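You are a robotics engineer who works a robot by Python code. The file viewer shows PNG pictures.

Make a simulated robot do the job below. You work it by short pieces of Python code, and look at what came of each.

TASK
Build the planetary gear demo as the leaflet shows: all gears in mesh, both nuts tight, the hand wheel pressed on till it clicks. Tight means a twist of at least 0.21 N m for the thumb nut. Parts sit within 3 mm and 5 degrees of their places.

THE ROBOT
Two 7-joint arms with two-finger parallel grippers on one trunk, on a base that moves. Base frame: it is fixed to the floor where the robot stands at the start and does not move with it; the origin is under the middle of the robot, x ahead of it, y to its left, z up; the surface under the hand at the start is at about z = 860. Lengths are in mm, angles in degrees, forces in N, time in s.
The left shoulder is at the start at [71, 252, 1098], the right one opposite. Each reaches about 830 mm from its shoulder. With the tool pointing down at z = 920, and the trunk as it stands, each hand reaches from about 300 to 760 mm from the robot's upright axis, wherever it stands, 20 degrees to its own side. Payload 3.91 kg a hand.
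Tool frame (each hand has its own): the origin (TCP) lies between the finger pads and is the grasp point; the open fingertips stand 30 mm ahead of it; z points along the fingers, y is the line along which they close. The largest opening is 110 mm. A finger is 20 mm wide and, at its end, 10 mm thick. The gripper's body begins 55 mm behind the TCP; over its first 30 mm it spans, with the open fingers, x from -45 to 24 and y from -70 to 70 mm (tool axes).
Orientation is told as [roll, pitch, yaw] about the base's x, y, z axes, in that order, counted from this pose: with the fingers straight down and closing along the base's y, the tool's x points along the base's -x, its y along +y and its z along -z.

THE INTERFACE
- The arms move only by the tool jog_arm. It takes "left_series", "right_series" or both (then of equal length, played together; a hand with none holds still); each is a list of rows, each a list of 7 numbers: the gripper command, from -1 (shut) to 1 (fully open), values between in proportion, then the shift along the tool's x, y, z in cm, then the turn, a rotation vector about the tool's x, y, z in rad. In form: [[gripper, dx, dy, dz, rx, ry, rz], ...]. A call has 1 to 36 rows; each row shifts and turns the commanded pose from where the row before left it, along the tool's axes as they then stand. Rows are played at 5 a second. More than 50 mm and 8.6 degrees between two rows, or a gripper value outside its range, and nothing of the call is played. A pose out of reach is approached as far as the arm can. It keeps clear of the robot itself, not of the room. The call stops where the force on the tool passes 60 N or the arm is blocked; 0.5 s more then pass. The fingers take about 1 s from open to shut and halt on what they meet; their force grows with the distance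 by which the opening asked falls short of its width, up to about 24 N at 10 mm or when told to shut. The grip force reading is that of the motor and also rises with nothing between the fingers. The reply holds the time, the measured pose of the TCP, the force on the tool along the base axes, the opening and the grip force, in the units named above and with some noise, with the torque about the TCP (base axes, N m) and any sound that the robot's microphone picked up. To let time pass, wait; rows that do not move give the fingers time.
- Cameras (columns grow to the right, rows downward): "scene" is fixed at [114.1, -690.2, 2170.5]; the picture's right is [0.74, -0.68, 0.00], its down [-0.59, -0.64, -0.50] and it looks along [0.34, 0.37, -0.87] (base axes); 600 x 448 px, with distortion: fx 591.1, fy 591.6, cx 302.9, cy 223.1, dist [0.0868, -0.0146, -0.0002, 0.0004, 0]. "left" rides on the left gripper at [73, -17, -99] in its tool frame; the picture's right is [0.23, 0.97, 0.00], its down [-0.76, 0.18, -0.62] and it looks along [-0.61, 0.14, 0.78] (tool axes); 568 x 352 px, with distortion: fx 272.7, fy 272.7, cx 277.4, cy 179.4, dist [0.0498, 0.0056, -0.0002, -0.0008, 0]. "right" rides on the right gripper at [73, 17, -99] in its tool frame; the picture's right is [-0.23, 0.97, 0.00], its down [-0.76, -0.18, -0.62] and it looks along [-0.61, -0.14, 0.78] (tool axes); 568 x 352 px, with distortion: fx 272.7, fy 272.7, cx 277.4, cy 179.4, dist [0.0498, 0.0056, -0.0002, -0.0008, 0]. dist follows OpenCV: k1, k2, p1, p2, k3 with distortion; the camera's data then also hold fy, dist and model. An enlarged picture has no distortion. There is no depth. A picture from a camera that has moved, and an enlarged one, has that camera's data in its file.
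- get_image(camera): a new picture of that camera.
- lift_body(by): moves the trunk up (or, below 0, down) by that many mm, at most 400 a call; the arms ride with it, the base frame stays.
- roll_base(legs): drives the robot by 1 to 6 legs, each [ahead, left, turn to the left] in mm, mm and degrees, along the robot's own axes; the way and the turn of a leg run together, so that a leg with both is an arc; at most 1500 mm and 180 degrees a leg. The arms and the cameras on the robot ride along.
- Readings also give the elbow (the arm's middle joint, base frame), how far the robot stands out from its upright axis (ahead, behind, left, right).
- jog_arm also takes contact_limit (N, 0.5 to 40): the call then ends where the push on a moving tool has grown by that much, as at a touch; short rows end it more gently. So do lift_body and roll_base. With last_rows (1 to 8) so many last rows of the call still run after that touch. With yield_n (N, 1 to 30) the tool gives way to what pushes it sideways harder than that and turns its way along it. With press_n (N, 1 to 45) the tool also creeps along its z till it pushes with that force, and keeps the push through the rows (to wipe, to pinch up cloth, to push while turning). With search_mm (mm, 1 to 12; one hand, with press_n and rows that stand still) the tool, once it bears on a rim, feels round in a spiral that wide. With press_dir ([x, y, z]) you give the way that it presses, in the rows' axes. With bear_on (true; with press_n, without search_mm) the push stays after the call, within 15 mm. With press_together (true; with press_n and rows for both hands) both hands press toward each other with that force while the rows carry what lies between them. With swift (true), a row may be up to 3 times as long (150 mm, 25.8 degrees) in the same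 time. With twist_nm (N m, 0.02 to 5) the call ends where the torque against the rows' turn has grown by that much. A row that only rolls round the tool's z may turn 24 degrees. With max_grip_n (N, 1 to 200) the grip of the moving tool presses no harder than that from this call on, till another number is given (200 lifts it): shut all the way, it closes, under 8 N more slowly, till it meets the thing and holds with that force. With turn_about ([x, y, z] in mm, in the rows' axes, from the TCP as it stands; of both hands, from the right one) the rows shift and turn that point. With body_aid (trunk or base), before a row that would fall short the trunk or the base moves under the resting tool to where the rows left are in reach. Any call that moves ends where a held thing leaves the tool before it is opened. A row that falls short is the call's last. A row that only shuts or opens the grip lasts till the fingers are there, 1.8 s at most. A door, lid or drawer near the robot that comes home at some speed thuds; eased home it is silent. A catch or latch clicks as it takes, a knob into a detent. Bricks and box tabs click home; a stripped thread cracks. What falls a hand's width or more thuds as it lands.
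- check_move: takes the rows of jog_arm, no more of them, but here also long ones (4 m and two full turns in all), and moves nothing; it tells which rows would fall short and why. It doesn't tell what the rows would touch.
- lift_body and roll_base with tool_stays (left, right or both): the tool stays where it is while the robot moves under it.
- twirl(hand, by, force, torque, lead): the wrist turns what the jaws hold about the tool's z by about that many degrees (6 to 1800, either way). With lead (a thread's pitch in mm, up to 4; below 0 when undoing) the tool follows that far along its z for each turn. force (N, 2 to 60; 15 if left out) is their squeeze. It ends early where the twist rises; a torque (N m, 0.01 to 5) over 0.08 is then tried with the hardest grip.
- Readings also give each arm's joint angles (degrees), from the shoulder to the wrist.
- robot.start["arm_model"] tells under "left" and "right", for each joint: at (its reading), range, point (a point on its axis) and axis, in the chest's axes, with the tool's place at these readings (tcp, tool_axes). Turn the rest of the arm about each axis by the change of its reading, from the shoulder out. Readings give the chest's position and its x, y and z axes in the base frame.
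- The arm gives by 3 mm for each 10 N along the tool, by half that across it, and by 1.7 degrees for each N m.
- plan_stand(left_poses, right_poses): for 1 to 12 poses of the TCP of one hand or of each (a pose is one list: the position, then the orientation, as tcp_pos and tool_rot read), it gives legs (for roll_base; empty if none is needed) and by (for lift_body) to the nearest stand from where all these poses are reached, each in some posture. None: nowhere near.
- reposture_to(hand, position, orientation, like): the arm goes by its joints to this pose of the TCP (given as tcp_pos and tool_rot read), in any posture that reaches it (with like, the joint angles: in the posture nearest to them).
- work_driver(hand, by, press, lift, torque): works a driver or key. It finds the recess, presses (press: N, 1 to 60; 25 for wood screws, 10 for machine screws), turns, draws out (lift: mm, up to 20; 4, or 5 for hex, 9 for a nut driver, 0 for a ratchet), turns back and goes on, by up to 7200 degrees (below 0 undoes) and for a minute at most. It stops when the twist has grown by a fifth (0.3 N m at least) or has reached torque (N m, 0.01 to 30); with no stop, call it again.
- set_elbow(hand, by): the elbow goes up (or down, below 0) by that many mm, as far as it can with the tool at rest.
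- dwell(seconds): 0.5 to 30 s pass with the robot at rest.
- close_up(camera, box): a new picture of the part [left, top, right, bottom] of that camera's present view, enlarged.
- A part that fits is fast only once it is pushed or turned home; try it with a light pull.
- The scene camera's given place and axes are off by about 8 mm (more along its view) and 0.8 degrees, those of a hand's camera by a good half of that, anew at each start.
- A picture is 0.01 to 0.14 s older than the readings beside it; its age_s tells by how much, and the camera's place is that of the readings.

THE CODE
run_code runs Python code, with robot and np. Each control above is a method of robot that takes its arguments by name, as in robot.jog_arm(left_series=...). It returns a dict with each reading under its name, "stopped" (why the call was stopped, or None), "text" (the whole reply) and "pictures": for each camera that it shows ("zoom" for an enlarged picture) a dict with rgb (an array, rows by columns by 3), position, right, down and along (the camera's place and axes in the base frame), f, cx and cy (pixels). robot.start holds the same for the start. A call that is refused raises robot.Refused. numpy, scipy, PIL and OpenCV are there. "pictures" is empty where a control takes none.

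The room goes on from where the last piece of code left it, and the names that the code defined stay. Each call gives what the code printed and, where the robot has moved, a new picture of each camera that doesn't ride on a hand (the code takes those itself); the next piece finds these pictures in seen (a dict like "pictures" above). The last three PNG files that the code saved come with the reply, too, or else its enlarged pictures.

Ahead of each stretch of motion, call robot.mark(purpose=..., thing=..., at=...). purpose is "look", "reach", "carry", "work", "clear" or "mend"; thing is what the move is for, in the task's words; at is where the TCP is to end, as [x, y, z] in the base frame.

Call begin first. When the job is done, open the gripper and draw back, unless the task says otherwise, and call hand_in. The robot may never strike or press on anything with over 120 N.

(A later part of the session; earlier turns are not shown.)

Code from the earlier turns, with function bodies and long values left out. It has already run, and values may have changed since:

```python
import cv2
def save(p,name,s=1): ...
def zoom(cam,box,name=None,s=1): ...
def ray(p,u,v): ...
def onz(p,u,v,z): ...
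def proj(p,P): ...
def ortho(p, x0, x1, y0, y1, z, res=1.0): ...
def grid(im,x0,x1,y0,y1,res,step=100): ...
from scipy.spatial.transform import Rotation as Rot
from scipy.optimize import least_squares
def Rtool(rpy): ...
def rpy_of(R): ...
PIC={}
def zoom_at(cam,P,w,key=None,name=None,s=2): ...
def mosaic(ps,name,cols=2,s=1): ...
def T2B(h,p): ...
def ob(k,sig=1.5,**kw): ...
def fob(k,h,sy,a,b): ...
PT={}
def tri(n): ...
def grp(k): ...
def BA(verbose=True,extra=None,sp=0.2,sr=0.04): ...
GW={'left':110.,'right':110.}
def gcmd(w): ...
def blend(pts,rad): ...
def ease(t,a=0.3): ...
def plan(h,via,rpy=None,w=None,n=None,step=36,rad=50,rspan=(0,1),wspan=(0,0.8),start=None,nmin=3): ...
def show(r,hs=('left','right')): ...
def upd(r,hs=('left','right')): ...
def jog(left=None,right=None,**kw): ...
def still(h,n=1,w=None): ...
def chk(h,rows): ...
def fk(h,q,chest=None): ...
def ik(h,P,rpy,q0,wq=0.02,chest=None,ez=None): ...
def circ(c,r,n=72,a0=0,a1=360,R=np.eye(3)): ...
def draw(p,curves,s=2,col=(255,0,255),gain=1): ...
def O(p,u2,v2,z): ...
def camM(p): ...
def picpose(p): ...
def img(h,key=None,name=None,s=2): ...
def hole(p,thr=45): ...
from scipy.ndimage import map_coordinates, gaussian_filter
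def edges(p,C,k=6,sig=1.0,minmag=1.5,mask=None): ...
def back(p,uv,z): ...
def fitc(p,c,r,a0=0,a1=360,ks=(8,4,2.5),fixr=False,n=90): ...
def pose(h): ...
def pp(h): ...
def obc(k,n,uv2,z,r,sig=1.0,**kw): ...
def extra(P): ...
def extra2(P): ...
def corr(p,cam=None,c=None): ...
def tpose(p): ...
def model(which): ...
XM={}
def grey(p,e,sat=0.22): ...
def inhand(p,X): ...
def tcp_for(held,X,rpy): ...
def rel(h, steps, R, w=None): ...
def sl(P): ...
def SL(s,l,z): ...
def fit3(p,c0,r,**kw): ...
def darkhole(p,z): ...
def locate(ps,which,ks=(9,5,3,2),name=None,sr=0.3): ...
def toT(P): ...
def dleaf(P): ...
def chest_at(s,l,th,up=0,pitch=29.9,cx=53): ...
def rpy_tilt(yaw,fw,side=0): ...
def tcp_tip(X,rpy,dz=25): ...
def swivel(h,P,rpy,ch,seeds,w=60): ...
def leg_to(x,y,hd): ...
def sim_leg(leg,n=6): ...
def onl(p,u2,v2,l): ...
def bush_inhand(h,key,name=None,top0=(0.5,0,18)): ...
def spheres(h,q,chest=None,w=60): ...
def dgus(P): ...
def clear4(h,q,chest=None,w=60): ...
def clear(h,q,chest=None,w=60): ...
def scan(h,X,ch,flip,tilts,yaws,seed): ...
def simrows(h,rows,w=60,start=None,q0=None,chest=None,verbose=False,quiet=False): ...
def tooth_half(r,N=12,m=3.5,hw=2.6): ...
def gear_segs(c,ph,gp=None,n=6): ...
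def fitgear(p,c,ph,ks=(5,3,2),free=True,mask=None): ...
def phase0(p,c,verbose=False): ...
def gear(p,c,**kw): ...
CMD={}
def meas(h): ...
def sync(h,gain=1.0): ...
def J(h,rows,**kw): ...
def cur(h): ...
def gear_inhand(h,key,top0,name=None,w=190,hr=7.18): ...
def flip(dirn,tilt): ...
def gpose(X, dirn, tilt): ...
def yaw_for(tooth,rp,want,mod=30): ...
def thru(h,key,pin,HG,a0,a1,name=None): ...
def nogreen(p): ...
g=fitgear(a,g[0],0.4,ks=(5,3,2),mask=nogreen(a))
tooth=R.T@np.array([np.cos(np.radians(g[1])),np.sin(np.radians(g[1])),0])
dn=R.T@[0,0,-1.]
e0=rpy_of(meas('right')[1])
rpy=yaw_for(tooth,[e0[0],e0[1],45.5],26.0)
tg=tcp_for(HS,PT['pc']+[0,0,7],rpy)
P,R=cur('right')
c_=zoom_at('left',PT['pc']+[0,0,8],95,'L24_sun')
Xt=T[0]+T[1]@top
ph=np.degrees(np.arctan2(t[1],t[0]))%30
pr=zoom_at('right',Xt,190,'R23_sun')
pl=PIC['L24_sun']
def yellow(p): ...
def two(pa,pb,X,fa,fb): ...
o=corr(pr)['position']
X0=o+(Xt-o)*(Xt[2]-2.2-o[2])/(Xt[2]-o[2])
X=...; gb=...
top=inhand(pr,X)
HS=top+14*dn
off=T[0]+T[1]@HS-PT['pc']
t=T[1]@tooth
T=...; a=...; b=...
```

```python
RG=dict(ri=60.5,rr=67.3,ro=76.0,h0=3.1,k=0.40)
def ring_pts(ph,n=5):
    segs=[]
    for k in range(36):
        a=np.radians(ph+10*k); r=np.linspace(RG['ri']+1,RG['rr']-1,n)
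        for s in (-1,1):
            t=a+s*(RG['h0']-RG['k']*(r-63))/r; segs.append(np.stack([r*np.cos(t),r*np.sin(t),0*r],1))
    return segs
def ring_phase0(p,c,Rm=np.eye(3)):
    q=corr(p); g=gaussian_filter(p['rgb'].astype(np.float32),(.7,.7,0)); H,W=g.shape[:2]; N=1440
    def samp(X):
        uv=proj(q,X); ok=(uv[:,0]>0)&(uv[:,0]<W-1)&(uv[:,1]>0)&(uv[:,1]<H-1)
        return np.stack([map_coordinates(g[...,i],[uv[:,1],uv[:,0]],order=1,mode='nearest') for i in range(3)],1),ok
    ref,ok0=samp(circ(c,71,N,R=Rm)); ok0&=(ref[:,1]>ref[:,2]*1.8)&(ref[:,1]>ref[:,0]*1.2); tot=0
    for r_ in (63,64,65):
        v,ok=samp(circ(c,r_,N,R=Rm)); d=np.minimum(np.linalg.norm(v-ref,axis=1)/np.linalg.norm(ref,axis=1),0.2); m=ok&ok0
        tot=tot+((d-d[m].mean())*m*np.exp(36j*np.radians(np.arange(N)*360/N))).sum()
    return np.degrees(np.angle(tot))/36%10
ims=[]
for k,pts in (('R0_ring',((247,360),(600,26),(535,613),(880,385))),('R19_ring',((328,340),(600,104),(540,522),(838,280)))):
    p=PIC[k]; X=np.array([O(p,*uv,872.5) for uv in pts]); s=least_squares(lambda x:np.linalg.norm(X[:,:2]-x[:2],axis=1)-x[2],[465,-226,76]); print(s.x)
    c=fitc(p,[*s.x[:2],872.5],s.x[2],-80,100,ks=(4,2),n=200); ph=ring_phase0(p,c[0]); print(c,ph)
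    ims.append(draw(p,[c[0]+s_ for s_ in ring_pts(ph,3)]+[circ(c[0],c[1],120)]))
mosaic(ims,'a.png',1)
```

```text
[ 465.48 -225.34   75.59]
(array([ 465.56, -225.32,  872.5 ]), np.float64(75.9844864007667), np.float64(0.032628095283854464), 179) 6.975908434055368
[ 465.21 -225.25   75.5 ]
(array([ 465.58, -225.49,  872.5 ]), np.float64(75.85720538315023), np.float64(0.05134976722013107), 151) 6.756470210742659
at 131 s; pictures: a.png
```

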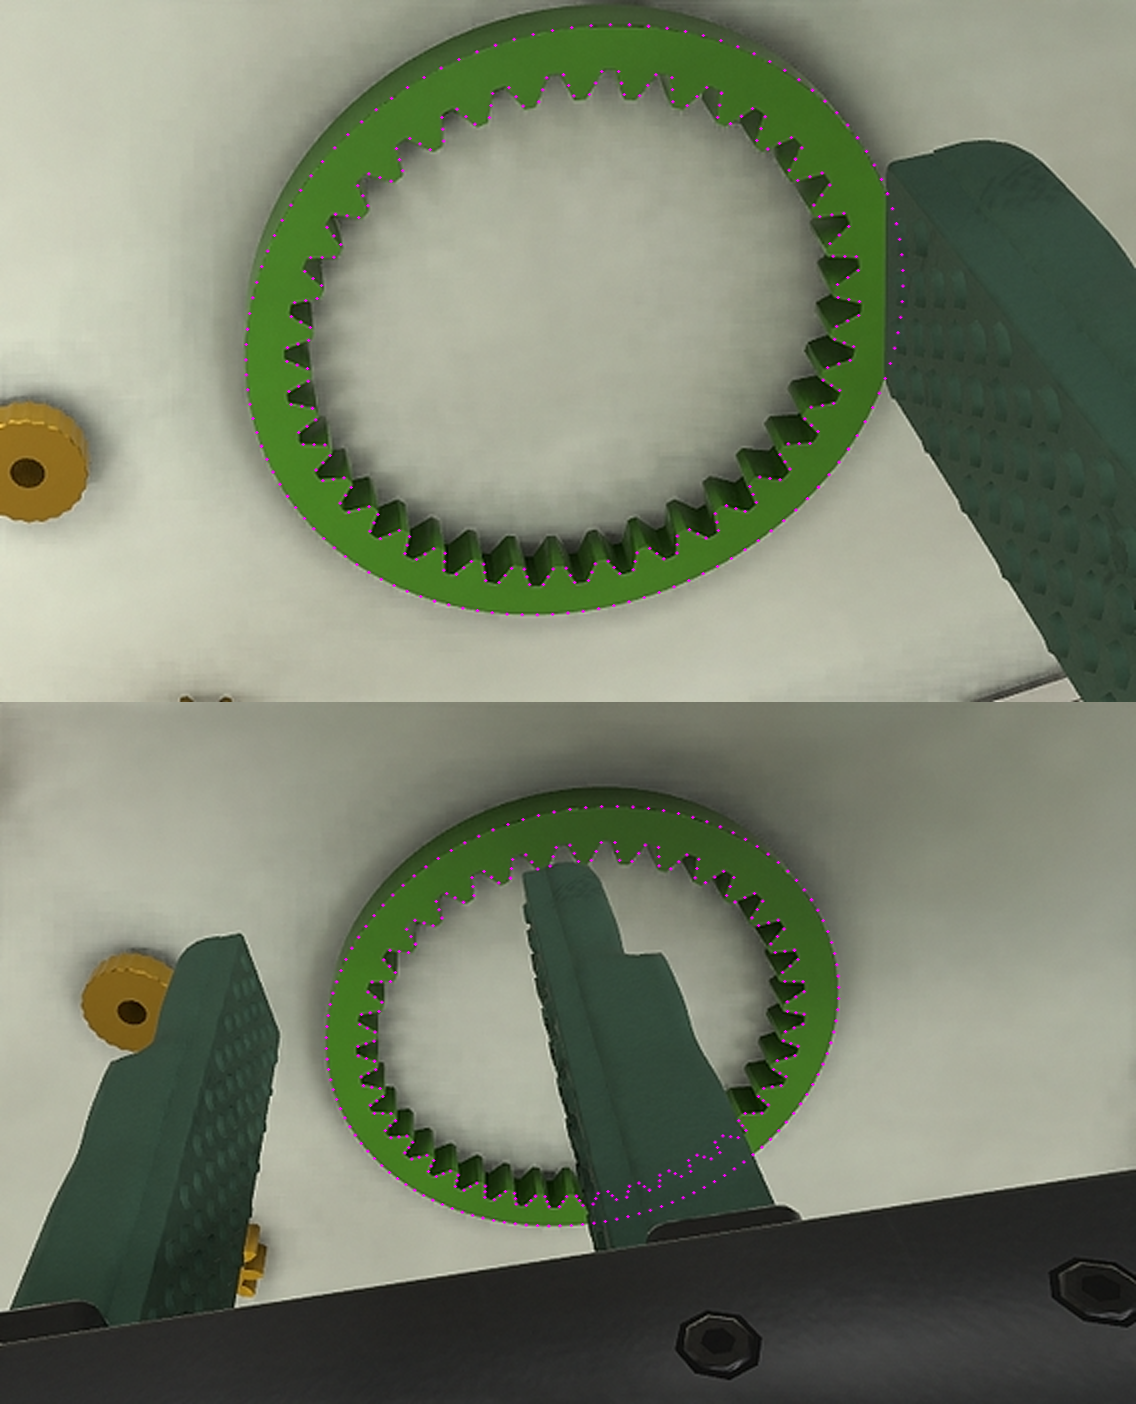

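```python
def u_(a): return np.array([np.cos(np.radians(a)),np.sin(np.radians(a)),0])
RC=np.array([465.6,-225.4,872.5]); ga_=306.85; G=RC+68.1*u_(ga_)
robot.mark(purpose="clear",thing="sun gear",at=[425,96,975])
GW['right']=32; r=J('right',still('right',2))
robot.mark(purpose="reach",thing="ring gear",at=[float(G[0]),float(G[1]),890.5])
r=J('right',plan('right',[T[0]+[0,0,70],[G[0],G[1],975],[G[0],G[1],922]],[0,0,ga_-270],w=36,start=(T[0],CMD['right'][1]),rad=35,rspan=(.2,.9))); P,R=pp('right')
def ringmask(p):
    g=p['rgb'].astype(float); m=((g[...,1]>g[...,2]*1.8)&(g[...,1]>g[...,0]*1.2)).astype(np.uint8)
    f=((g[...,1]>g[...,0]*1.2)&(g[...,2]>g[...,0]*1.0)&(g[...,1]>g[...,2]*1.05)).astype(np.uint8); f=cv2.dilate(cv2.morphologyEx(f,cv2.MORPH_OPEN,np.ones((5,5))),np.ones((7,7)))
    return (cv2.dilate(m,np.ones((5,5)))>0)&(f==0)
def backR(p,uv,c,Rm):
    q=corr(p); d=q['along']+((uv[:,0]-q['cx'])/q['f'])[:,None]*q['right']+((uv[:,1]-q['cy'])/q['f'])[:,None]*q['down']
    o=Rm.T@(q['position']-c); d=d@Rm; return (o+d*(-o[2]/d[:,2])[:,None])[:,:2]
def fitring(ps,c,ph,tilt=(0,0),ks=(5,3,2,1.5),ftilt=True,fz=True,shape=False,name=None):
    x=np.array([*c,ph,*tilt,RG['h0'],RG['k'],RG['ro']],float); x0=x.copy(); masks=[ringmask(p) for p in ps]
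    Rm_=lambda x:Rot.from_rotvec(np.radians([x[4],x[5],0])).as_matrix()
    for k in ks:
        E=[]; Rm=Rm_(x)
        for p,m in zip(ps,masks):
            e=np.concatenate([edges(p,x[:3]+s@Rm.T,min(k,3),minmag=1.5,sig=.8) for s in ring_pts(x[3],4)])
            C=circ(x[:3],x[8],360,R=Rm); o=corr(p)['position']; eo=edges(p,C,k,minmag=2,sig=.8)
            X=backR(p,eo,x[:3],Rm); oo=(Rm.T@(o-x[:3]))[:2]; eo=eo[((oo-X)*X).sum(1)<0]
            e,eo=[v[m[v[:,1].round().astype(int),v[:,0].round().astype(int)]] for v in (e,eo)]; E.append((p,e,eo))
        def f(x,rep=False):
            res=[]; Rm=Rm_(x)
            for p,e,eo in E:
                X=backR(p,e,x[:3],Rm); r_=np.linalg.norm(X,axis=1); a=(np.degrees(np.arctan2(X[:,1],X[:,0]))-x[3]+5)%10-5
                v1=(r_*abs(np.radians(a))-(x[6]-x[7]*(r_-63)))*.93; v2=np.linalg.norm(backR(p,eo,x[:3],Rm),axis=1)-x[8]
                if rep: print('flanks %d/%.2f outer %d/%.2f'%(len(v1),np.median(abs(v1)),len(v2),np.median(abs(v2))),end='; ')
                res+=[v1,v2]
            v=np.concatenate(res)/(0.06*k); v=np.sign(v)*np.sqrt(np.log1p(v*v))
            return np.concatenate([v,(x-x0)/[50,50,50 if fz else .001,20,*([5,5] if ftilt else [.001,.001]),.2,*([.2,2] if shape else [.001,.001])]])
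        x=least_squares(f,x,x_scale=[1,1,1,.5,.5,.5,.3,.05,.5]).x
    f(x,True); print('\n ring',x)
    if name: mosaic([draw(p,[x[:3]+s@Rm_(x).T for s in ring_pts(x[3],3)]+[circ(x[:3],x[8],120,R=Rm_(x))]) for p in ps],name,1)
    return x[:3],x[3],x[4:6],x
a=zoom_at('right',RC+[20,-10,0],480,'R26_ring')
o=fitring([a],RC,6.85,ftilt=False,fz=False,shape=True); RG.update(h0=o[3][6],k=o[3][7])
o=fitring([a],o[0],o[1],name='a.png')
z=zoom_at('scene',PT['pc'],100,'S16_plate','c.png')
for n in ('p1','p2','p3'): print(n,fitgear(z,PT[n]-[0,0,.5],11.6,ks=(3,2)))
```

```text
right [424.9, 94.5, 922.3] [-0.1, -0.1, 46.1] F [-0.3, 0.0, -0.4] T [0.01, 0.0, 0.0] w 32.1 g 0.1 q [119.6, 0.3, -87.4, 92.5, 89.8, -92.7, 46.0]
  t 132.0 stopped: None {'left_mean force': [-0.07, -0.25, 0.11], 'right_mean force': [0.18, -0.05, 0.36], "right joints allow a turn about the tool's z of": [120.0, -210.0]}
right [506.1, -281.0, 920.8] [0.2, -0.1, 37.1] F [0.1, 0.0, 0.5] T [0.0, 0.01, -0.01] w 35.1 g 0.1 q [114.4, 54.8, -81.6, 105.1, 88.2, -94.6, 12.7]
  t 136.5 stopped: None {"right joints allow a turn about the tool's z of": [160.0, -180.0]}
right campose [ 507.63 -278.21  919.88] [ 0.41 -0.13 36.99]
flanks 108/0.09 outer 174/0.06; 
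 ring [ 465.05 -224.38  872.5     6.62    0.      0.      2.78    0.47   75.58]
flanks 166/0.07 outer 176/0.03; 
 ring [ 465.54 -223.87  871.29    6.88    0.33    0.23    2.98    0.47   76.  ]
p1 (array([464.37, 103.32, 887.9 ]), np.float64(11.58), np.float64(2.46), np.float64(0.201), 134)
p2 (array([396.33, 126.08, 887.9 ]), np.float64(11.94), np.float64(2.44), np.float64(0.209), 137)
p3 (array([410.36,  55.48, 887.9 ]), np.float64(11.77), np.float64(2.45), np.float64(0.232), 139)
at 136 s; pictures: scene, a.png, c.png
```

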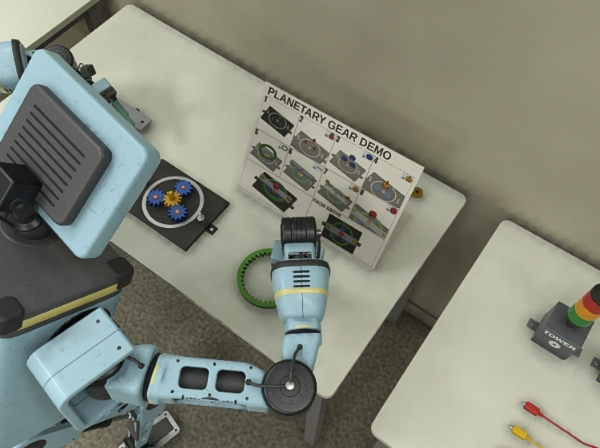

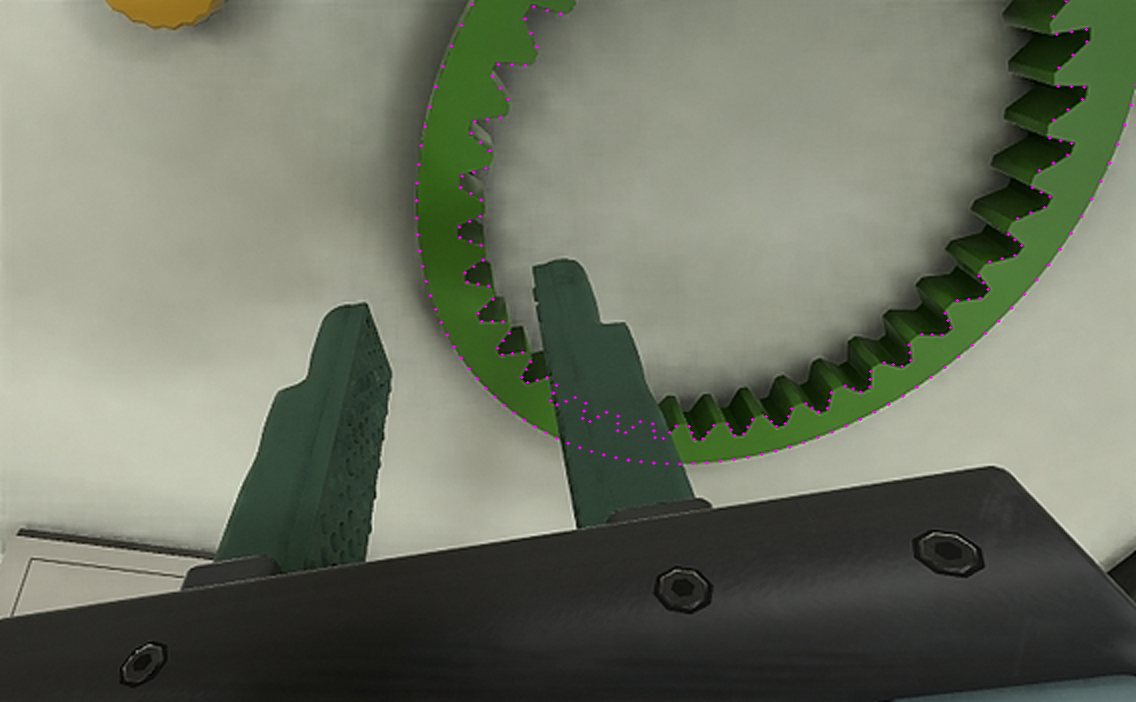

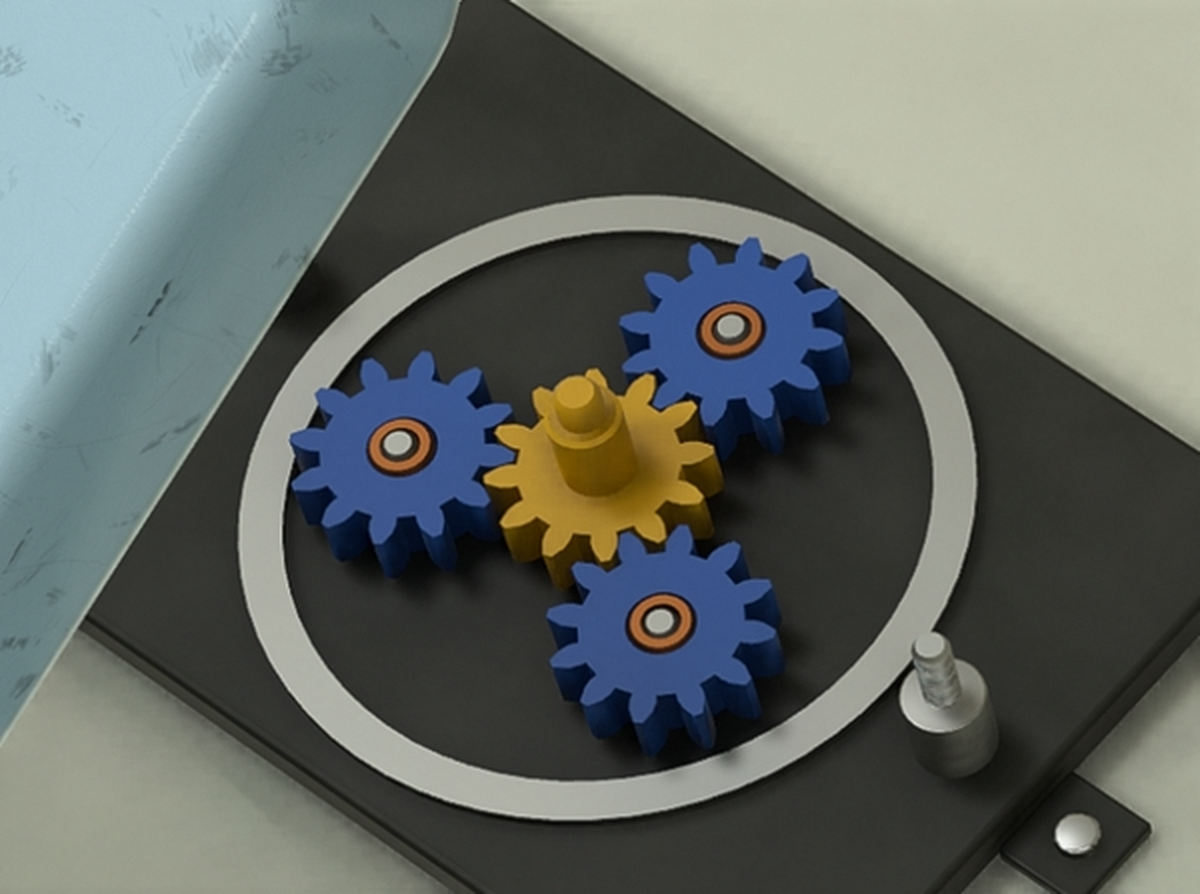

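```python
RG.update(h0=2.98)
Rm=Rot.from_rotvec(np.radians([*o[2],0])).as_matrix(); G=o[0]+Rm@(68.1*u_(300+o[1])); P,R=pose('right')
rpy=rpy_of(Rm@Rtool([0,0,30+o[1]])); print(G,rpy)
r=J('right',plan('right',[G+[0,0,38],G+[0,0,18]],rpy,start=(P,R),n=5)); P,R=pp('right')
def ring_inhand(p,o):
    P,R=tpose(p); Rm=Rot.from_rotvec(np.radians([*o[2],0])).as_matrix()@Rot.from_euler('z',o[1],degrees=True).as_matrix()
    return R.T@(o[0]-P),R.T@Rm
def ring_world(T,H):
    c=T[0]+T[1]@H[0]; Rm=T[1]@H[1]; n=Rm[:,2]; return c,np.degrees(np.arctan2(Rm[1,0],Rm[0,0])),np.degrees([-n[1],n[0]])
a=zoom_at('right',RC+[20,-10,0],520,'R27_ring'); o=fitring([a],o[0],o[1],o[2],ks=(7,5,3,2,1.5)); H=ring_inhand(a,o); print(H[0],H[1][:,2])
if np.linalg.norm(H[0]-[0,68.1,18])<3.5:
    r=J('right',still('right',1,0))
    a=zoom_at('right',RC+[20,-10,0],520,'R28_ring'); o=fitring([a],o[0],o[1],o[2],ks=(7,5,3,2,1.5),name='a.png'); H=ring_inhand(a,o); print(H[0],H[1][:,2])
```

```text
[ 506.41 -278.34  870.8 ] [ 0.41 -0.01 36.88]
right [506.6, -280.9, 892.2] [0.2, -0.1, 37.1] F [0.2, 0.6, -0.3] T [0.02, 0.02, -0.04] w 35.1 g 0.0 q [112.4, 55.0, -84.1, 105.1, 86.1, -90.9, 12.5]
  t 137.8 stopped: None {"right joints allow a turn about the tool's z of": [160.0, -180.0]}
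right campose [ 506.61 -278.76  890.79] [ 0.27 -0.18 37.07]
flanks 121/0.07 outer 97/0.03; 
 ring [ 465.04 -224.3   872.86    6.96    0.24    0.19    2.99    0.47   76.  ]
[ 0.4  68.43 18.24] [-0. -0. -1.]
right [506.8, -280.9, 892.0] [0.1, -0.2, 36.6] F [0.2, 0.4, 1.0] T [0.01, -0.01, 0.01] w 14.9 g 24.1 q [112.4, 55.0, -84.1, 105.1, 86.1, -90.9, 13.1]
  t 138.6 stopped: None {'left_mean force': [-0.15, -0.17, 0.07], 'right_mean force': [0.18, 0.25, -0.12], "right joints allow a turn about the tool's z of": [160.0, -180.0]}
flanks 115/0.08 outer 62/0.03; 
 ring [ 465.51 -225.36  871.82    7.18    0.28    0.26    2.98    0.47   76.  ]
[ 1.32 67.55 18.1 ] [-0. -0. -1.]
at 139 s; pictures: scene, a.png
```

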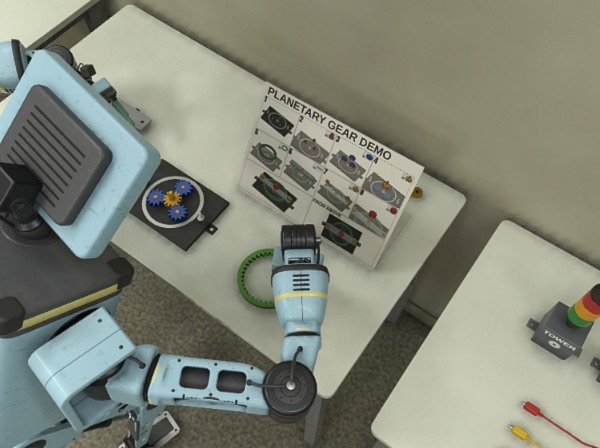

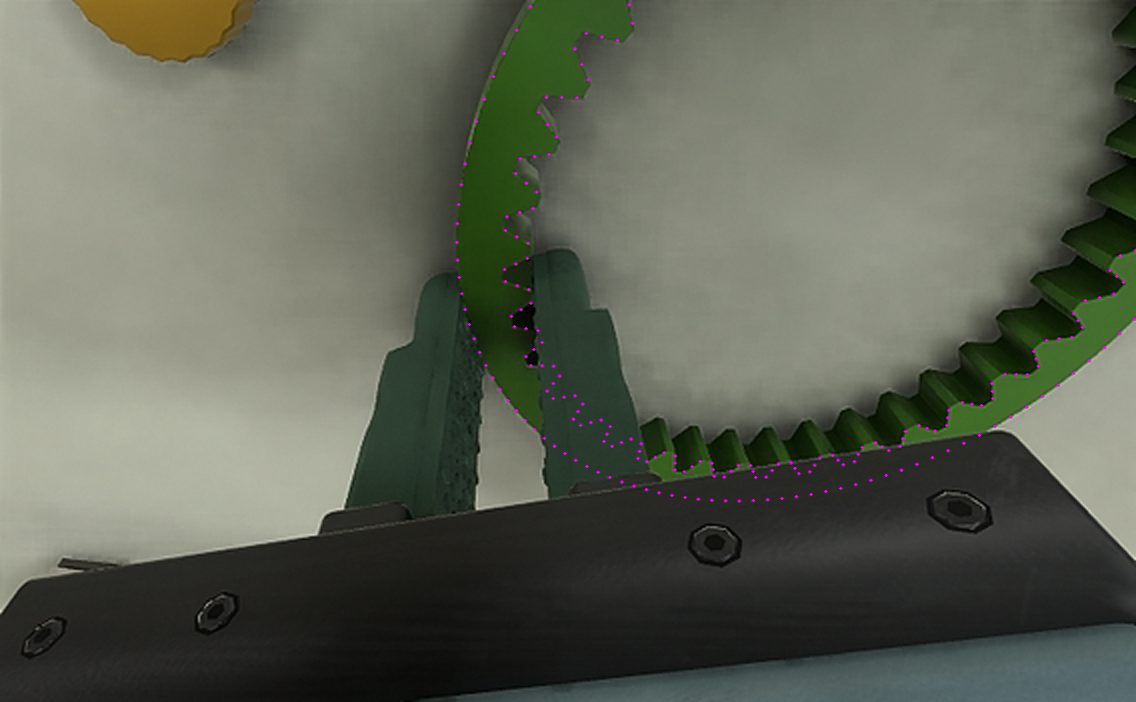

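```python
def ring_target(H,ztop,ph):
    Rt=Rot.from_euler('z',ph,degrees=True).as_matrix()@H[1].T
    return np.array([*PT['pc'][:2],ztop])-Rt@H[0],rpy_of(Rt)
tg,rpy=ring_target(H,950,11.33); print(tg,rpy)
robot.mark(purpose="carry",thing="ring gear",at=[float(tg[0]),float(tg[1]),906]); P,R=cur('right')
r=J('right',plan('right',[[P[0],P[1],985],[tg[0],tg[1],988],tg],rpy,start=(P,R),rad=35,step=32)); T=pp('right')
b=zoom_at('left',PT['pc']+[0,0,30],300,'L26_plate'); locate(b,['ri','ro','sL'],ks=(12,7,4,2))
a=zoom('right',[170,0,568,247]); a['cam']='right'; PIC['R29_ring']=a; T=locate(a,['ri','ro','sR','shR','sL','p1'],ks=(12,7,4,2))
c,ph,tl=ring_world(T,H); print(c,ph,tl)
o=fitring([a],c,ph,tl,ks=(10,7,5,3,2,1.5)); o=fitring([a,b],*o[:3],name='a.png'); H=ring_inhand(a,o); print(H[0],np.degrees(H[1][:2,2]))
```

```text
[469.12  44.86 968.13] [-0.02 -0.17 40.77]
right [467.5, 44.5, 966.9] [-0.1, 0.0, 40.8] F [-0.1, 0.5, -1.2] T [-0.05, -0.06, 0.05] w 14.8 g 23.5 q [123.3, 7.6, -83.9, 91.4, 93.4, -96.6, 43.3]
  t 142.7 stopped: None {"right joints allow a turn about the tool's z of": [130.0, -210.0]}
right campose [468.83  45.81 966.27] [-0.03  0.06 40.63]
ri:129/0.12 ro:160/0.05 sL:13/0.09 
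 d [-2.9   0.69 -3.56 -0.2  -0.14  0.07] true pose [425.14 306.77 983.84] [-0.47 64.71 91.49]
ri:56/0.06 ro:104/0.04 sR:14/0.20 shR:15/0.18 
 d [-0.36  0.78 -1.61  0.02  0.14 -0.5 ] true pose [468.49  45.54 967.99] [-0.23  0.12 41.1 ]
[423.11  95.49 949.62] 11.659800595050859 [-0.35  0.09]
flanks 111/0.05 outer 62/0.02; 
 ring [422.81  95.3  949.43  12.01  -0.39  -0.08   2.99   0.47  76.  ]
flanks 106/0.09 outer 62/0.06; flanks 68/0.15 outer 26/0.16; 
 ring [422.89  95.44 949.15  11.97  -0.27  -0.33   2.99   0.47  76.  ]
[ 1.51 67.66 18.58] [0.19 0.19]
at 143 s; pictures: scene, a.png
```

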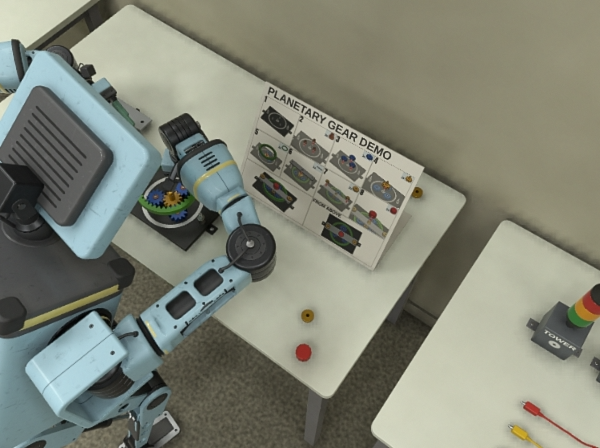

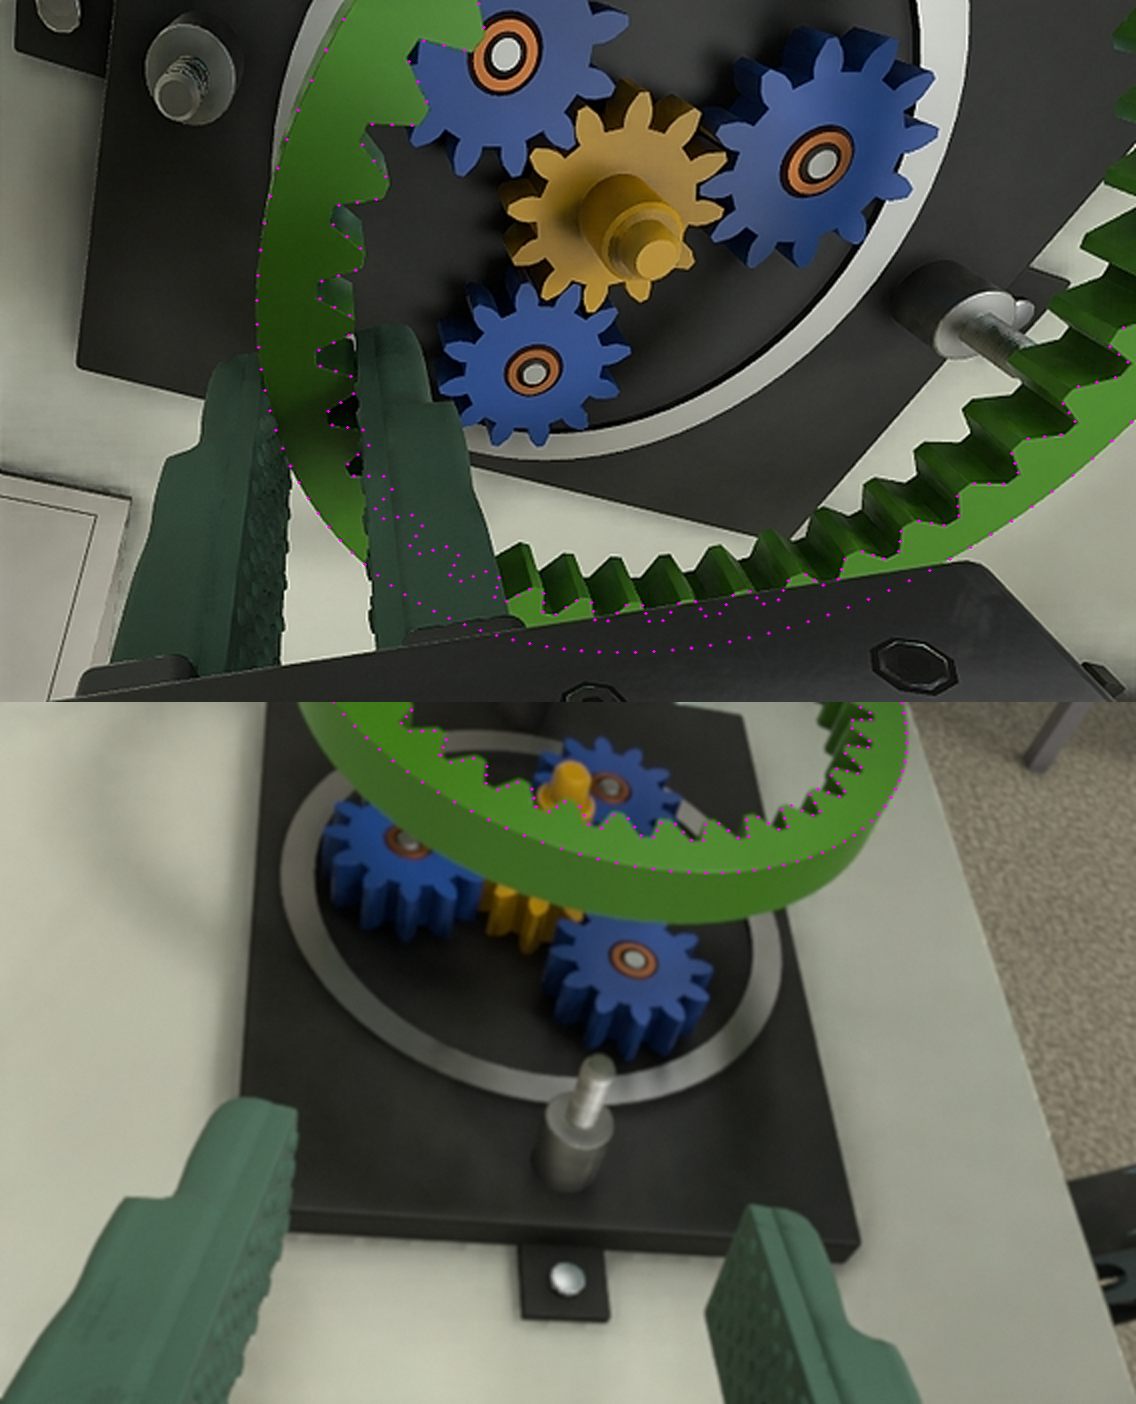

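```python
for n in ('p1','p2','p3'): XM[n]=(PT[n],2.82,40)
T=locate(a,['ri','ro','sR','p1','p2','p3'],ks=(3,2,2)); o=fitring([a],*ring_world(T,H),ks=(3,2,1.5)); H=ring_inhand(a,o)
tg,rpy=ring_target(H,904.5,11.33); print(tg,rpy)
r=J('right',plan('right',[tg+[0,0,25],tg],rpy,start=T,n=6))
def ringcheck(key,name):
    global H
    b=zoom_at('left',PT['pc']+[0,10,0],230,'L'+key+'_plate'); b['d']=PIC['L26_plate']['d']; locate(b,['ro','sL','shL','p1','p2','p3'],ks=(7,4,3,2))
    a=zoom('right',[170,0,568,247]); a['cam']='right'; PIC['R'+key+'_ring']=a
    T=locate(a,['ri','ro','sR','shR'],ks=(12,7)); T=locate(a,['ro','sR','p1','p2','p3'],ks=(4,3,2,2))
    print('pred',ring_world(T,H))
    o1=fitring([a],*ring_world(T,H),ks=(3,2,1.5)); o2=fitring([b],*o1[:3],ks=(3,2,1.5),ftilt=False,fz=False); o=fitring([a,b],*o1[:3],ks=(3,2,1.5))
    Rm=Rot.from_rotvec(np.radians([*o[2],0])).as_matrix()
    cv=[o[0]+s@Rm.T for s in ring_pts(o[1],3)]+[circ(PT[n],2.8,20) for n in ('p1','p2','p3','sL','sR')]+[circ(PT['wash'],77,100)]
    mosaic([draw(a,cv),draw(b,cv)],name,1); return T,o,a,b
T,o,a,b=ringcheck('30','a.png'); print(o[0]-PT['pc'])
```

```text
ri:56/0.07 ro:105/0.03 sR:14/0.06 p1:40/0.07 p2:40/0.05 p3:40/0.01 
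 d [ 0.57  0.1  -2.32 -0.05 -0.28 -0.13] true pose [467.71  45.19 968.21] [-0.34  0.07 40.55]
flanks 112/0.05 outer 63/0.02; 
 ring [422.55  95.36 949.54  11.46  -0.46  -0.17   2.99   0.47  76.  ]
[469.15  44.76 922.64] [ 0.11 -0.1  40.42]
right [468.9, 42.9, 923.7] [0.3, -0.4, 40.8] F [0.2, 0.0, 0.1] T [-0.07, -0.03, -0.01] w 14.8 g 23.6 q [118.9, 8.5, -86.4, 92.5, 89.0, -93.0, 43.1]
  t 144.2 stopped: None {"right joints allow a turn about the tool's z of": [130.0, -210.0]}
ro:135/0.04 sL:15/0.23 shL:8/0.23 p1:29/0.03 p2:40/0.05 p3:36/0.22 
 d [-1.91  1.1  -3.43 -0.13 -0.24 -0.11] true pose [424.41 306.76 983.77] [-0.48 64.73 91.7 ]
ri:52/0.04 ro:36/0.06 sR:21/0.14 shR:40/0.77 
 d [-0.23 -1.19 -1.41 -0.12 -0.27  0.14] true pose [469.66  43.12 921.97] [ 0.27 -0.45 40.27]
ro:33/0.03 sR:9/0.23 p1:40/0.05 p2:40/0.03 p3:40/0.01 
 d [-0.25 -0.7  -1.75 -0.12 -0.21 -0.18] true pose [469.78  43.27 922.55] [ 0.11 -0.41 40.55]
pred (array([424.63,  93.65, 904.4 ]), np.float64(11.461847433721989), array([ 0.2 , -0.24]))
flanks 119/0.05 outer 60/0.03; 
 ring [424.6   93.6  904.43  11.48   0.19  -0.28   2.98   0.47  76.  ]
flanks 201/0.09 outer 94/0.27; 
 ring [424.66  93.73 904.43  11.48   0.19  -0.28   2.76   0.47  76.  ]
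flanks 120/0.10 outer 61/0.05; flanks 201/0.08 outer 93/0.10; 
 ring [424.7   93.55 904.3   11.51   0.33  -0.32   2.86   0.47  76.  ]
[ 0.66 -1.64  9.82]
at 144 s; pictures: scene, a.png
```

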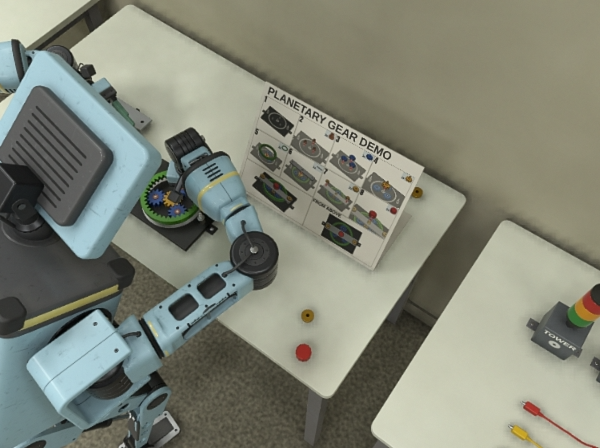

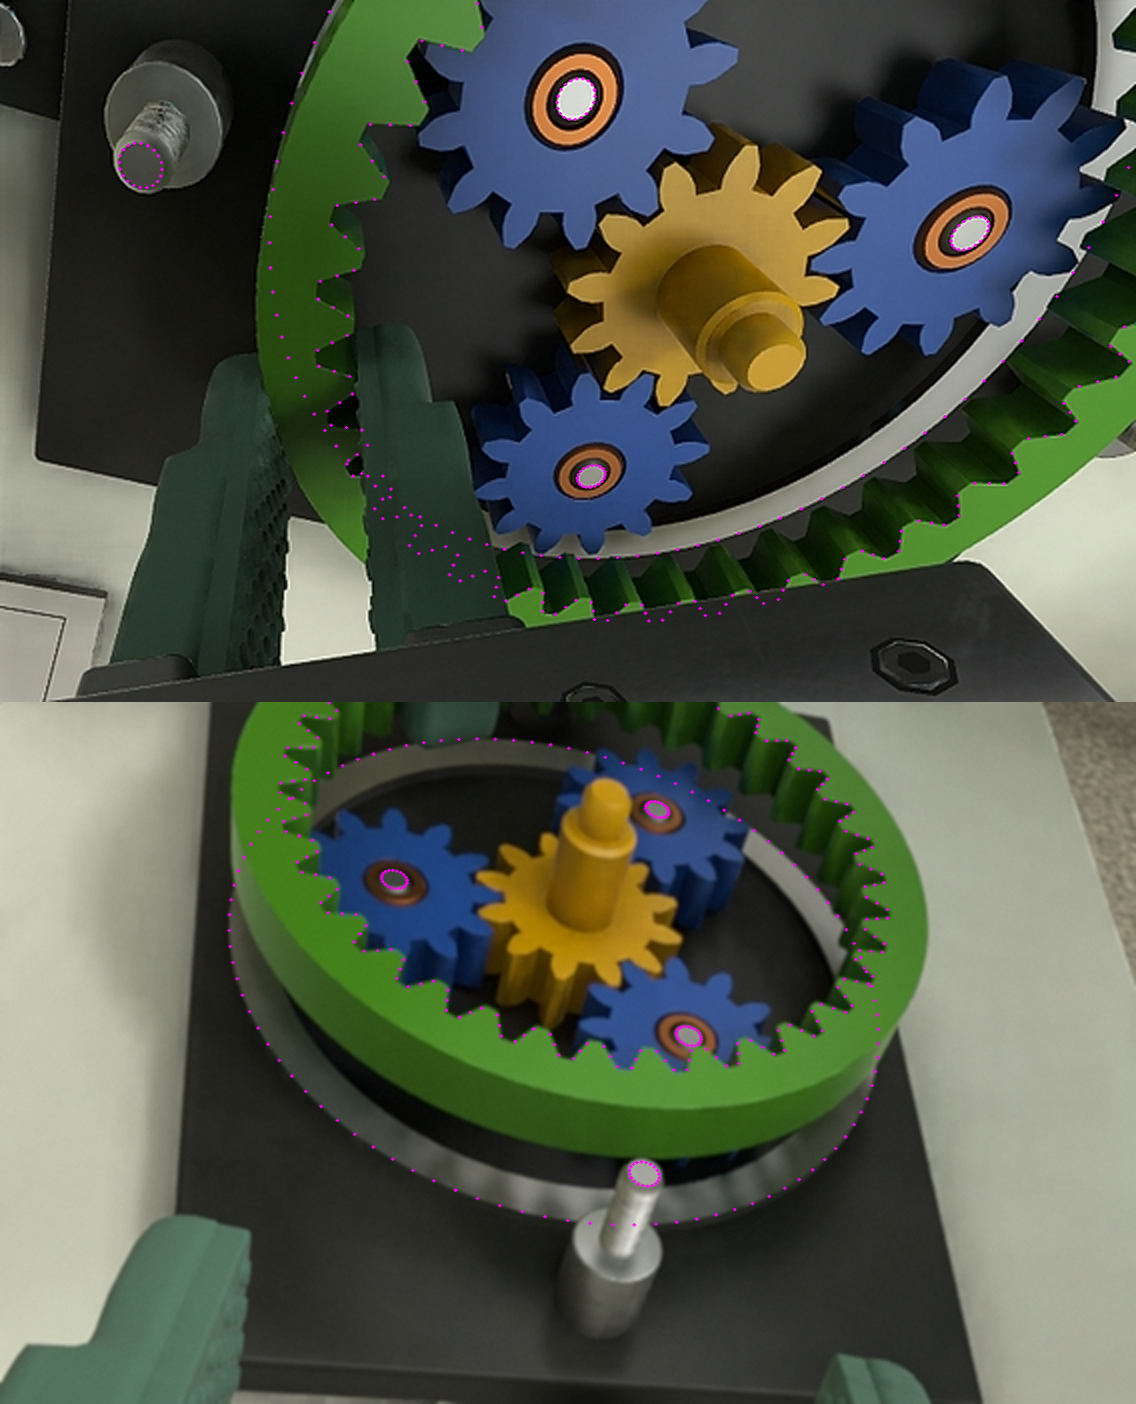

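```python
PG={n:fitgear(a,PT[n]-[0,0,.8],11.5,ks=(4,3,2)) for n in ('p1','p2','p3')}
for n,g in PG.items(): print(n,g[0]-PT[n],g[1:])
def mismatch(c,ph):
    out=[]
    for n,phi in (('p1',11.24),('p2',131.24),('p3',251.24)):
        g=PG[n]; pt=g[0]+21*u_(phi+g[1]-11.24); d=pt-c; out.append(round(float(63*np.radians((ph-np.degrees(np.arctan2(d[1],d[0]))+5)%10-5)),2))
    return out
print(mismatch(o[0],o[1]))
s=least_squares(lambda x:np.array([63*np.radians((x[2]-np.degrees(np.arctan2(*(PG[n][0]+21*u_(phi+PG[n][1]-11.24)-[x[0],x[1],0])[1::-1]))+5)%10-5) for n,phi in (('p1',11.24),('p2',131.24),('p3',251.24))]+list(0.7*(x[:2]-PT['pc'][:2]))),[424,95,11.3]); RT=s.x; print('best',RT)
d=RT[:2]-o[0][:2]
r=J('right',rel('right',[(d[0],d[1],-1.0)],T[1]))
T,o,a,b=ringcheck('31','a.png'); print(o[0][:2]-RT[:2],o[1]-RT[2],mismatch(o[0],o[1]))
```

```text
p1 [-0.39 -0.55 -0.8 ] (np.float64(11.47), np.float64(2.44), np.float64(0.207), 134)
p2 [ 0.26 -0.98 -0.8 ] (np.float64(11.87), np.float64(2.39), np.float64(0.235), 127)
p3 [-0.01 -0.06 -0.8 ] (np.float64(11.54), np.float64(2.42), np.float64(0.162), 80)
[-1.07, 0.26, 1.35]
best [423.9   94.77  11.35]
right [468.4, 42.9, 920.4] [0.2, -0.4, 40.8] F [-0.5, -0.2, -0.7] T [-0.06, -0.07, -0.03] w 14.8 g 23.8 q [118.8, 8.4, -86.5, 92.5, 88.9, -92.9, 43.2]
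  t 144.7 stopped: None {"right joints allow a turn about the tool's z of": [130.0, -210.0]}
ro:122/0.04 sL:11/0.30 shL:7/0.26 p1:28/0.02 p2:40/0.04 p3:35/0.20 
 d [-1.81  1.   -3.55 -0.15 -0.25 -0.12] true pose [424.35 306.84 983.83] [-0.48 64.72 91.7 ]
ri:51/0.04 ro:29/0.05 sR:21/0.24 shR:40/0.84 
 d [ 0.04 -0.16 -1.21 -0.12 -0.2   0.16] true pose [468.87  43.72 920.75] [ 0.21 -0.5  40.31]
ro:31/0.03 sR:13/0.23 p1:40/0.07 p2:40/0.03 p3:40/0.01 
 d [ 0.24  0.47 -1.32 -0.06 -0.19 -0.12] true pose [469.06  44.05 921.17] [ 0.06 -0.41 40.53]
pred (array([423.95,  94.45, 902.96]), np.float64(11.433818261749266), array([ 0.16, -0.27]))
flanks 117/0.06 outer 61/0.03; 
 ring [423.92  94.39 902.98  11.46   0.16  -0.3    2.98   0.47  76.  ]
flanks 204/0.08 outer 98/0.26; 
 ring [423.99  94.43 902.98  11.49   0.16  -0.3    2.78   0.47  76.  ]
flanks 117/0.10 outer 61/0.06; flanks 207/0.08 outer 102/0.10; 
 ring [424.02  94.31 902.87  11.51   0.31  -0.31   2.86   0.47  76.  ]
[ 0.11 -0.46] 0.15880280084459208 [-0.18, 0.27, 0.43]
at 145 s; pictures: scene, a.png
```

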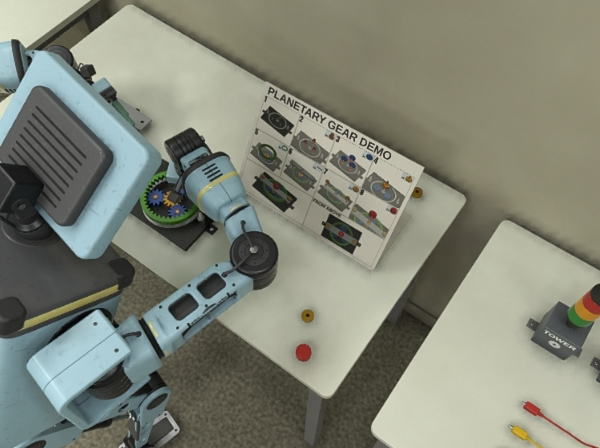

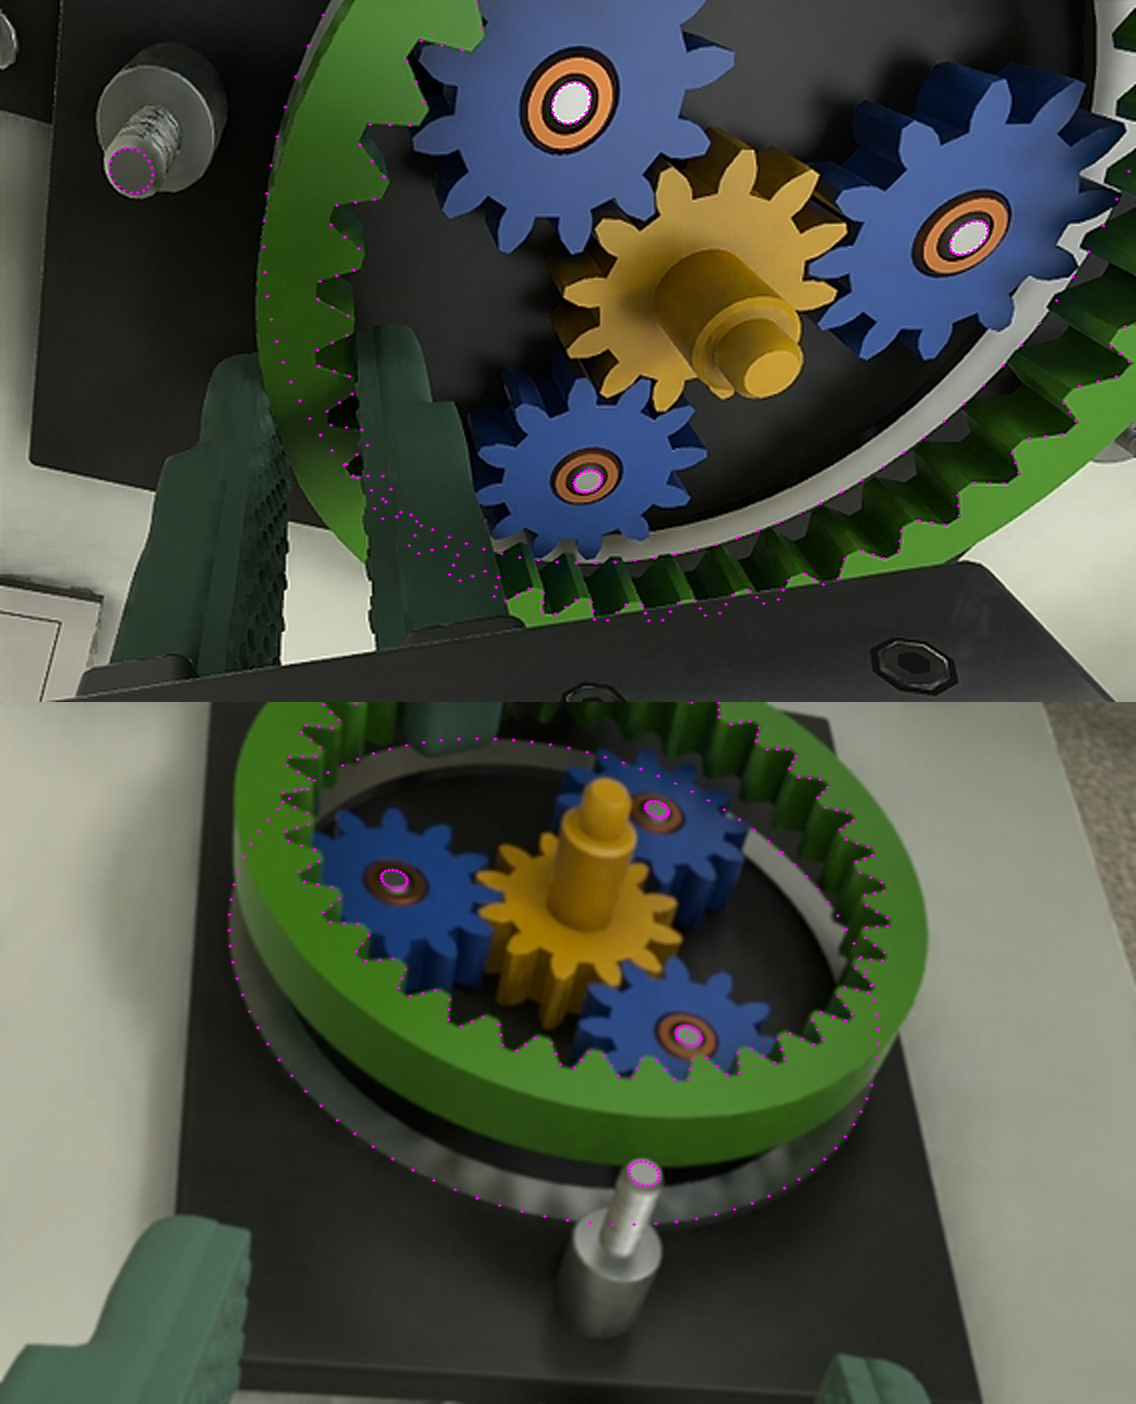

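```python
r=J('right',rel('right',[(-.05,.35,-1.0),(0,0,-1.5),(0,0,-1.5)],T[1]),contact_limit=4)
T,o,a,b=ringcheck('32','a.png'); print(o[0],o[1]-RT[2],mismatch(o[0],o[1]))
if r['stopped'] is None and o[0][2]<900 and np.linalg.norm(o[2])<0.8:
    dz=o[0][2]-887.4
    r=J('right',rel('right',[(0,0,-dz*f) for f in (.25,.3,.25,.2)],T[1]),contact_limit=5)
    T,o,a,b=ringcheck('33','a.png'); print(o[0],o[1]-RT[2],mismatch(o[0],o[1]))
```

```text
right [468.3, 44.0, 917.0] [0.2, -0.4, 40.6] F [-0.6, -0.1, -1.7] T [-0.03, -0.04, -0.01] w 14.8 g 24.2 q [119.1, 8.3, -87.6, 92.4, 89.2, -91.9, 43.3]
  t 145.8 stopped: None {"right joints allow a turn about the tool's z of": [130.0, -210.0]}
ro:96/0.04 sL:7/0.13 shL:10/0.61 p1:27/0.01 p2:40/0.03 p3:37/0.05 
 d [-1.86  2.09 -2.93  0.06 -0.23 -0.15] true pose [424.15 307.03 983.02] [-0.43 64.92 91.82]
ri:50/0.06 ro:23/0.08 sR:21/0.17 shR:40/0.87 
 d [ 0.32 -0.38 -1.27 -0.15 -0.21  0.13] true pose [468.49  44.63 916.94] [ 0.23 -0.49 40.36]
ro:24/0.03 sR:12/0.20 p1:40/0.06 p2:40/0.02 p3:40/0.02 
 d [ 0.62  0.21 -1.59 -0.12 -0.27 -0.12] true pose [468.6   44.87 917.53] [ 0.04 -0.42 40.52]
pred (array([423.51,  95.26, 899.29]), np.float64(11.422573961117596), array([ 0.14, -0.29]))
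flanks 110/0.05 outer 57/0.04; 
 ring [423.47  95.18 899.31  11.46   0.16  -0.35   2.97   0.47  76.  ]
flanks 217/0.09 outer 106/0.11; 
 ring [423.62  95.24 899.31  11.6    0.16  -0.35   2.81   0.47  76.  ]
flanks 107/0.14 outer 55/0.04; flanks 221/0.09 outer 112/0.13; 
 ring [423.62  95.21 899.25  11.53   0.19  -0.24   2.84   0.47  76.  ]
[423.62  95.21 899.25] 0.18406991731918154 [0.81, -0.0, -0.21]
right [468.4, 44.2, 905.2] [0.2, -0.5, 40.7] F [0.2, 0.1, -1.3] T [-0.05, -0.04, -0.02] w 14.8 g 23.8 q [118.0, 8.3, -88.2, 92.6, 88.1, -91.1, 43.3]
  t 146.9 stopped: None {"right joints allow a turn about the tool's z of": [130.0, -210.0]}
ro:13/0.02 sL:7/0.07 shL:10/0.51 p1:28/0.05 p2:40/0.04 p3:37/0.07 
 d [-1.88  2.26 -3.16  0.09 -0.22 -0.13] true pose [424.16 307.23 983.17] [-0.47 64.95 91.75]
ro:6/0.17 sR:19/0.29 shR:37/0.68 
 d [ 0.4  -0.36 -2.49  0.18 -0.02 -0.02] true pose [467.03  45.2  906.99] [ 0.39 -0.19 40.67]
ro:8/0.08 sR:18/0.06 p1:40/0.04 p2:40/0.02 p3:40/0.02 
 d [ 0.26 -1.24 -1.05 -0.26 -0.23 -0.01] true pose [468.15  45.14 905.88] [ 0.14 -0.58 40.53]
pred (array([423.06,  95.58, 887.75]), np.float64(11.441720713283042), array([ 0.33, -0.35]))
flanks 118/0.05 outer 54/0.03; 
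 ring [423.01  95.43 887.84  11.5    0.32  -0.32   2.95   0.47  76.  ]
flanks 249/0.13 outer 101/0.07; 
 ring [423.13  95.51 887.84  11.65   0.32  -0.32   2.84   0.47  76.  ]
flanks 89/0.15 outer 55/0.05; flanks 250/0.07 outer 153/0.04; 
 ring [423.05  95.72 888.13  11.5   -0.04  -0.23   2.76   0.47  76.  ]
[423.05  95.72 888.13] 0.1554261861844619 [1.39, 0.06, -0.94]
at 147 s; pictures: scene, a.png
```

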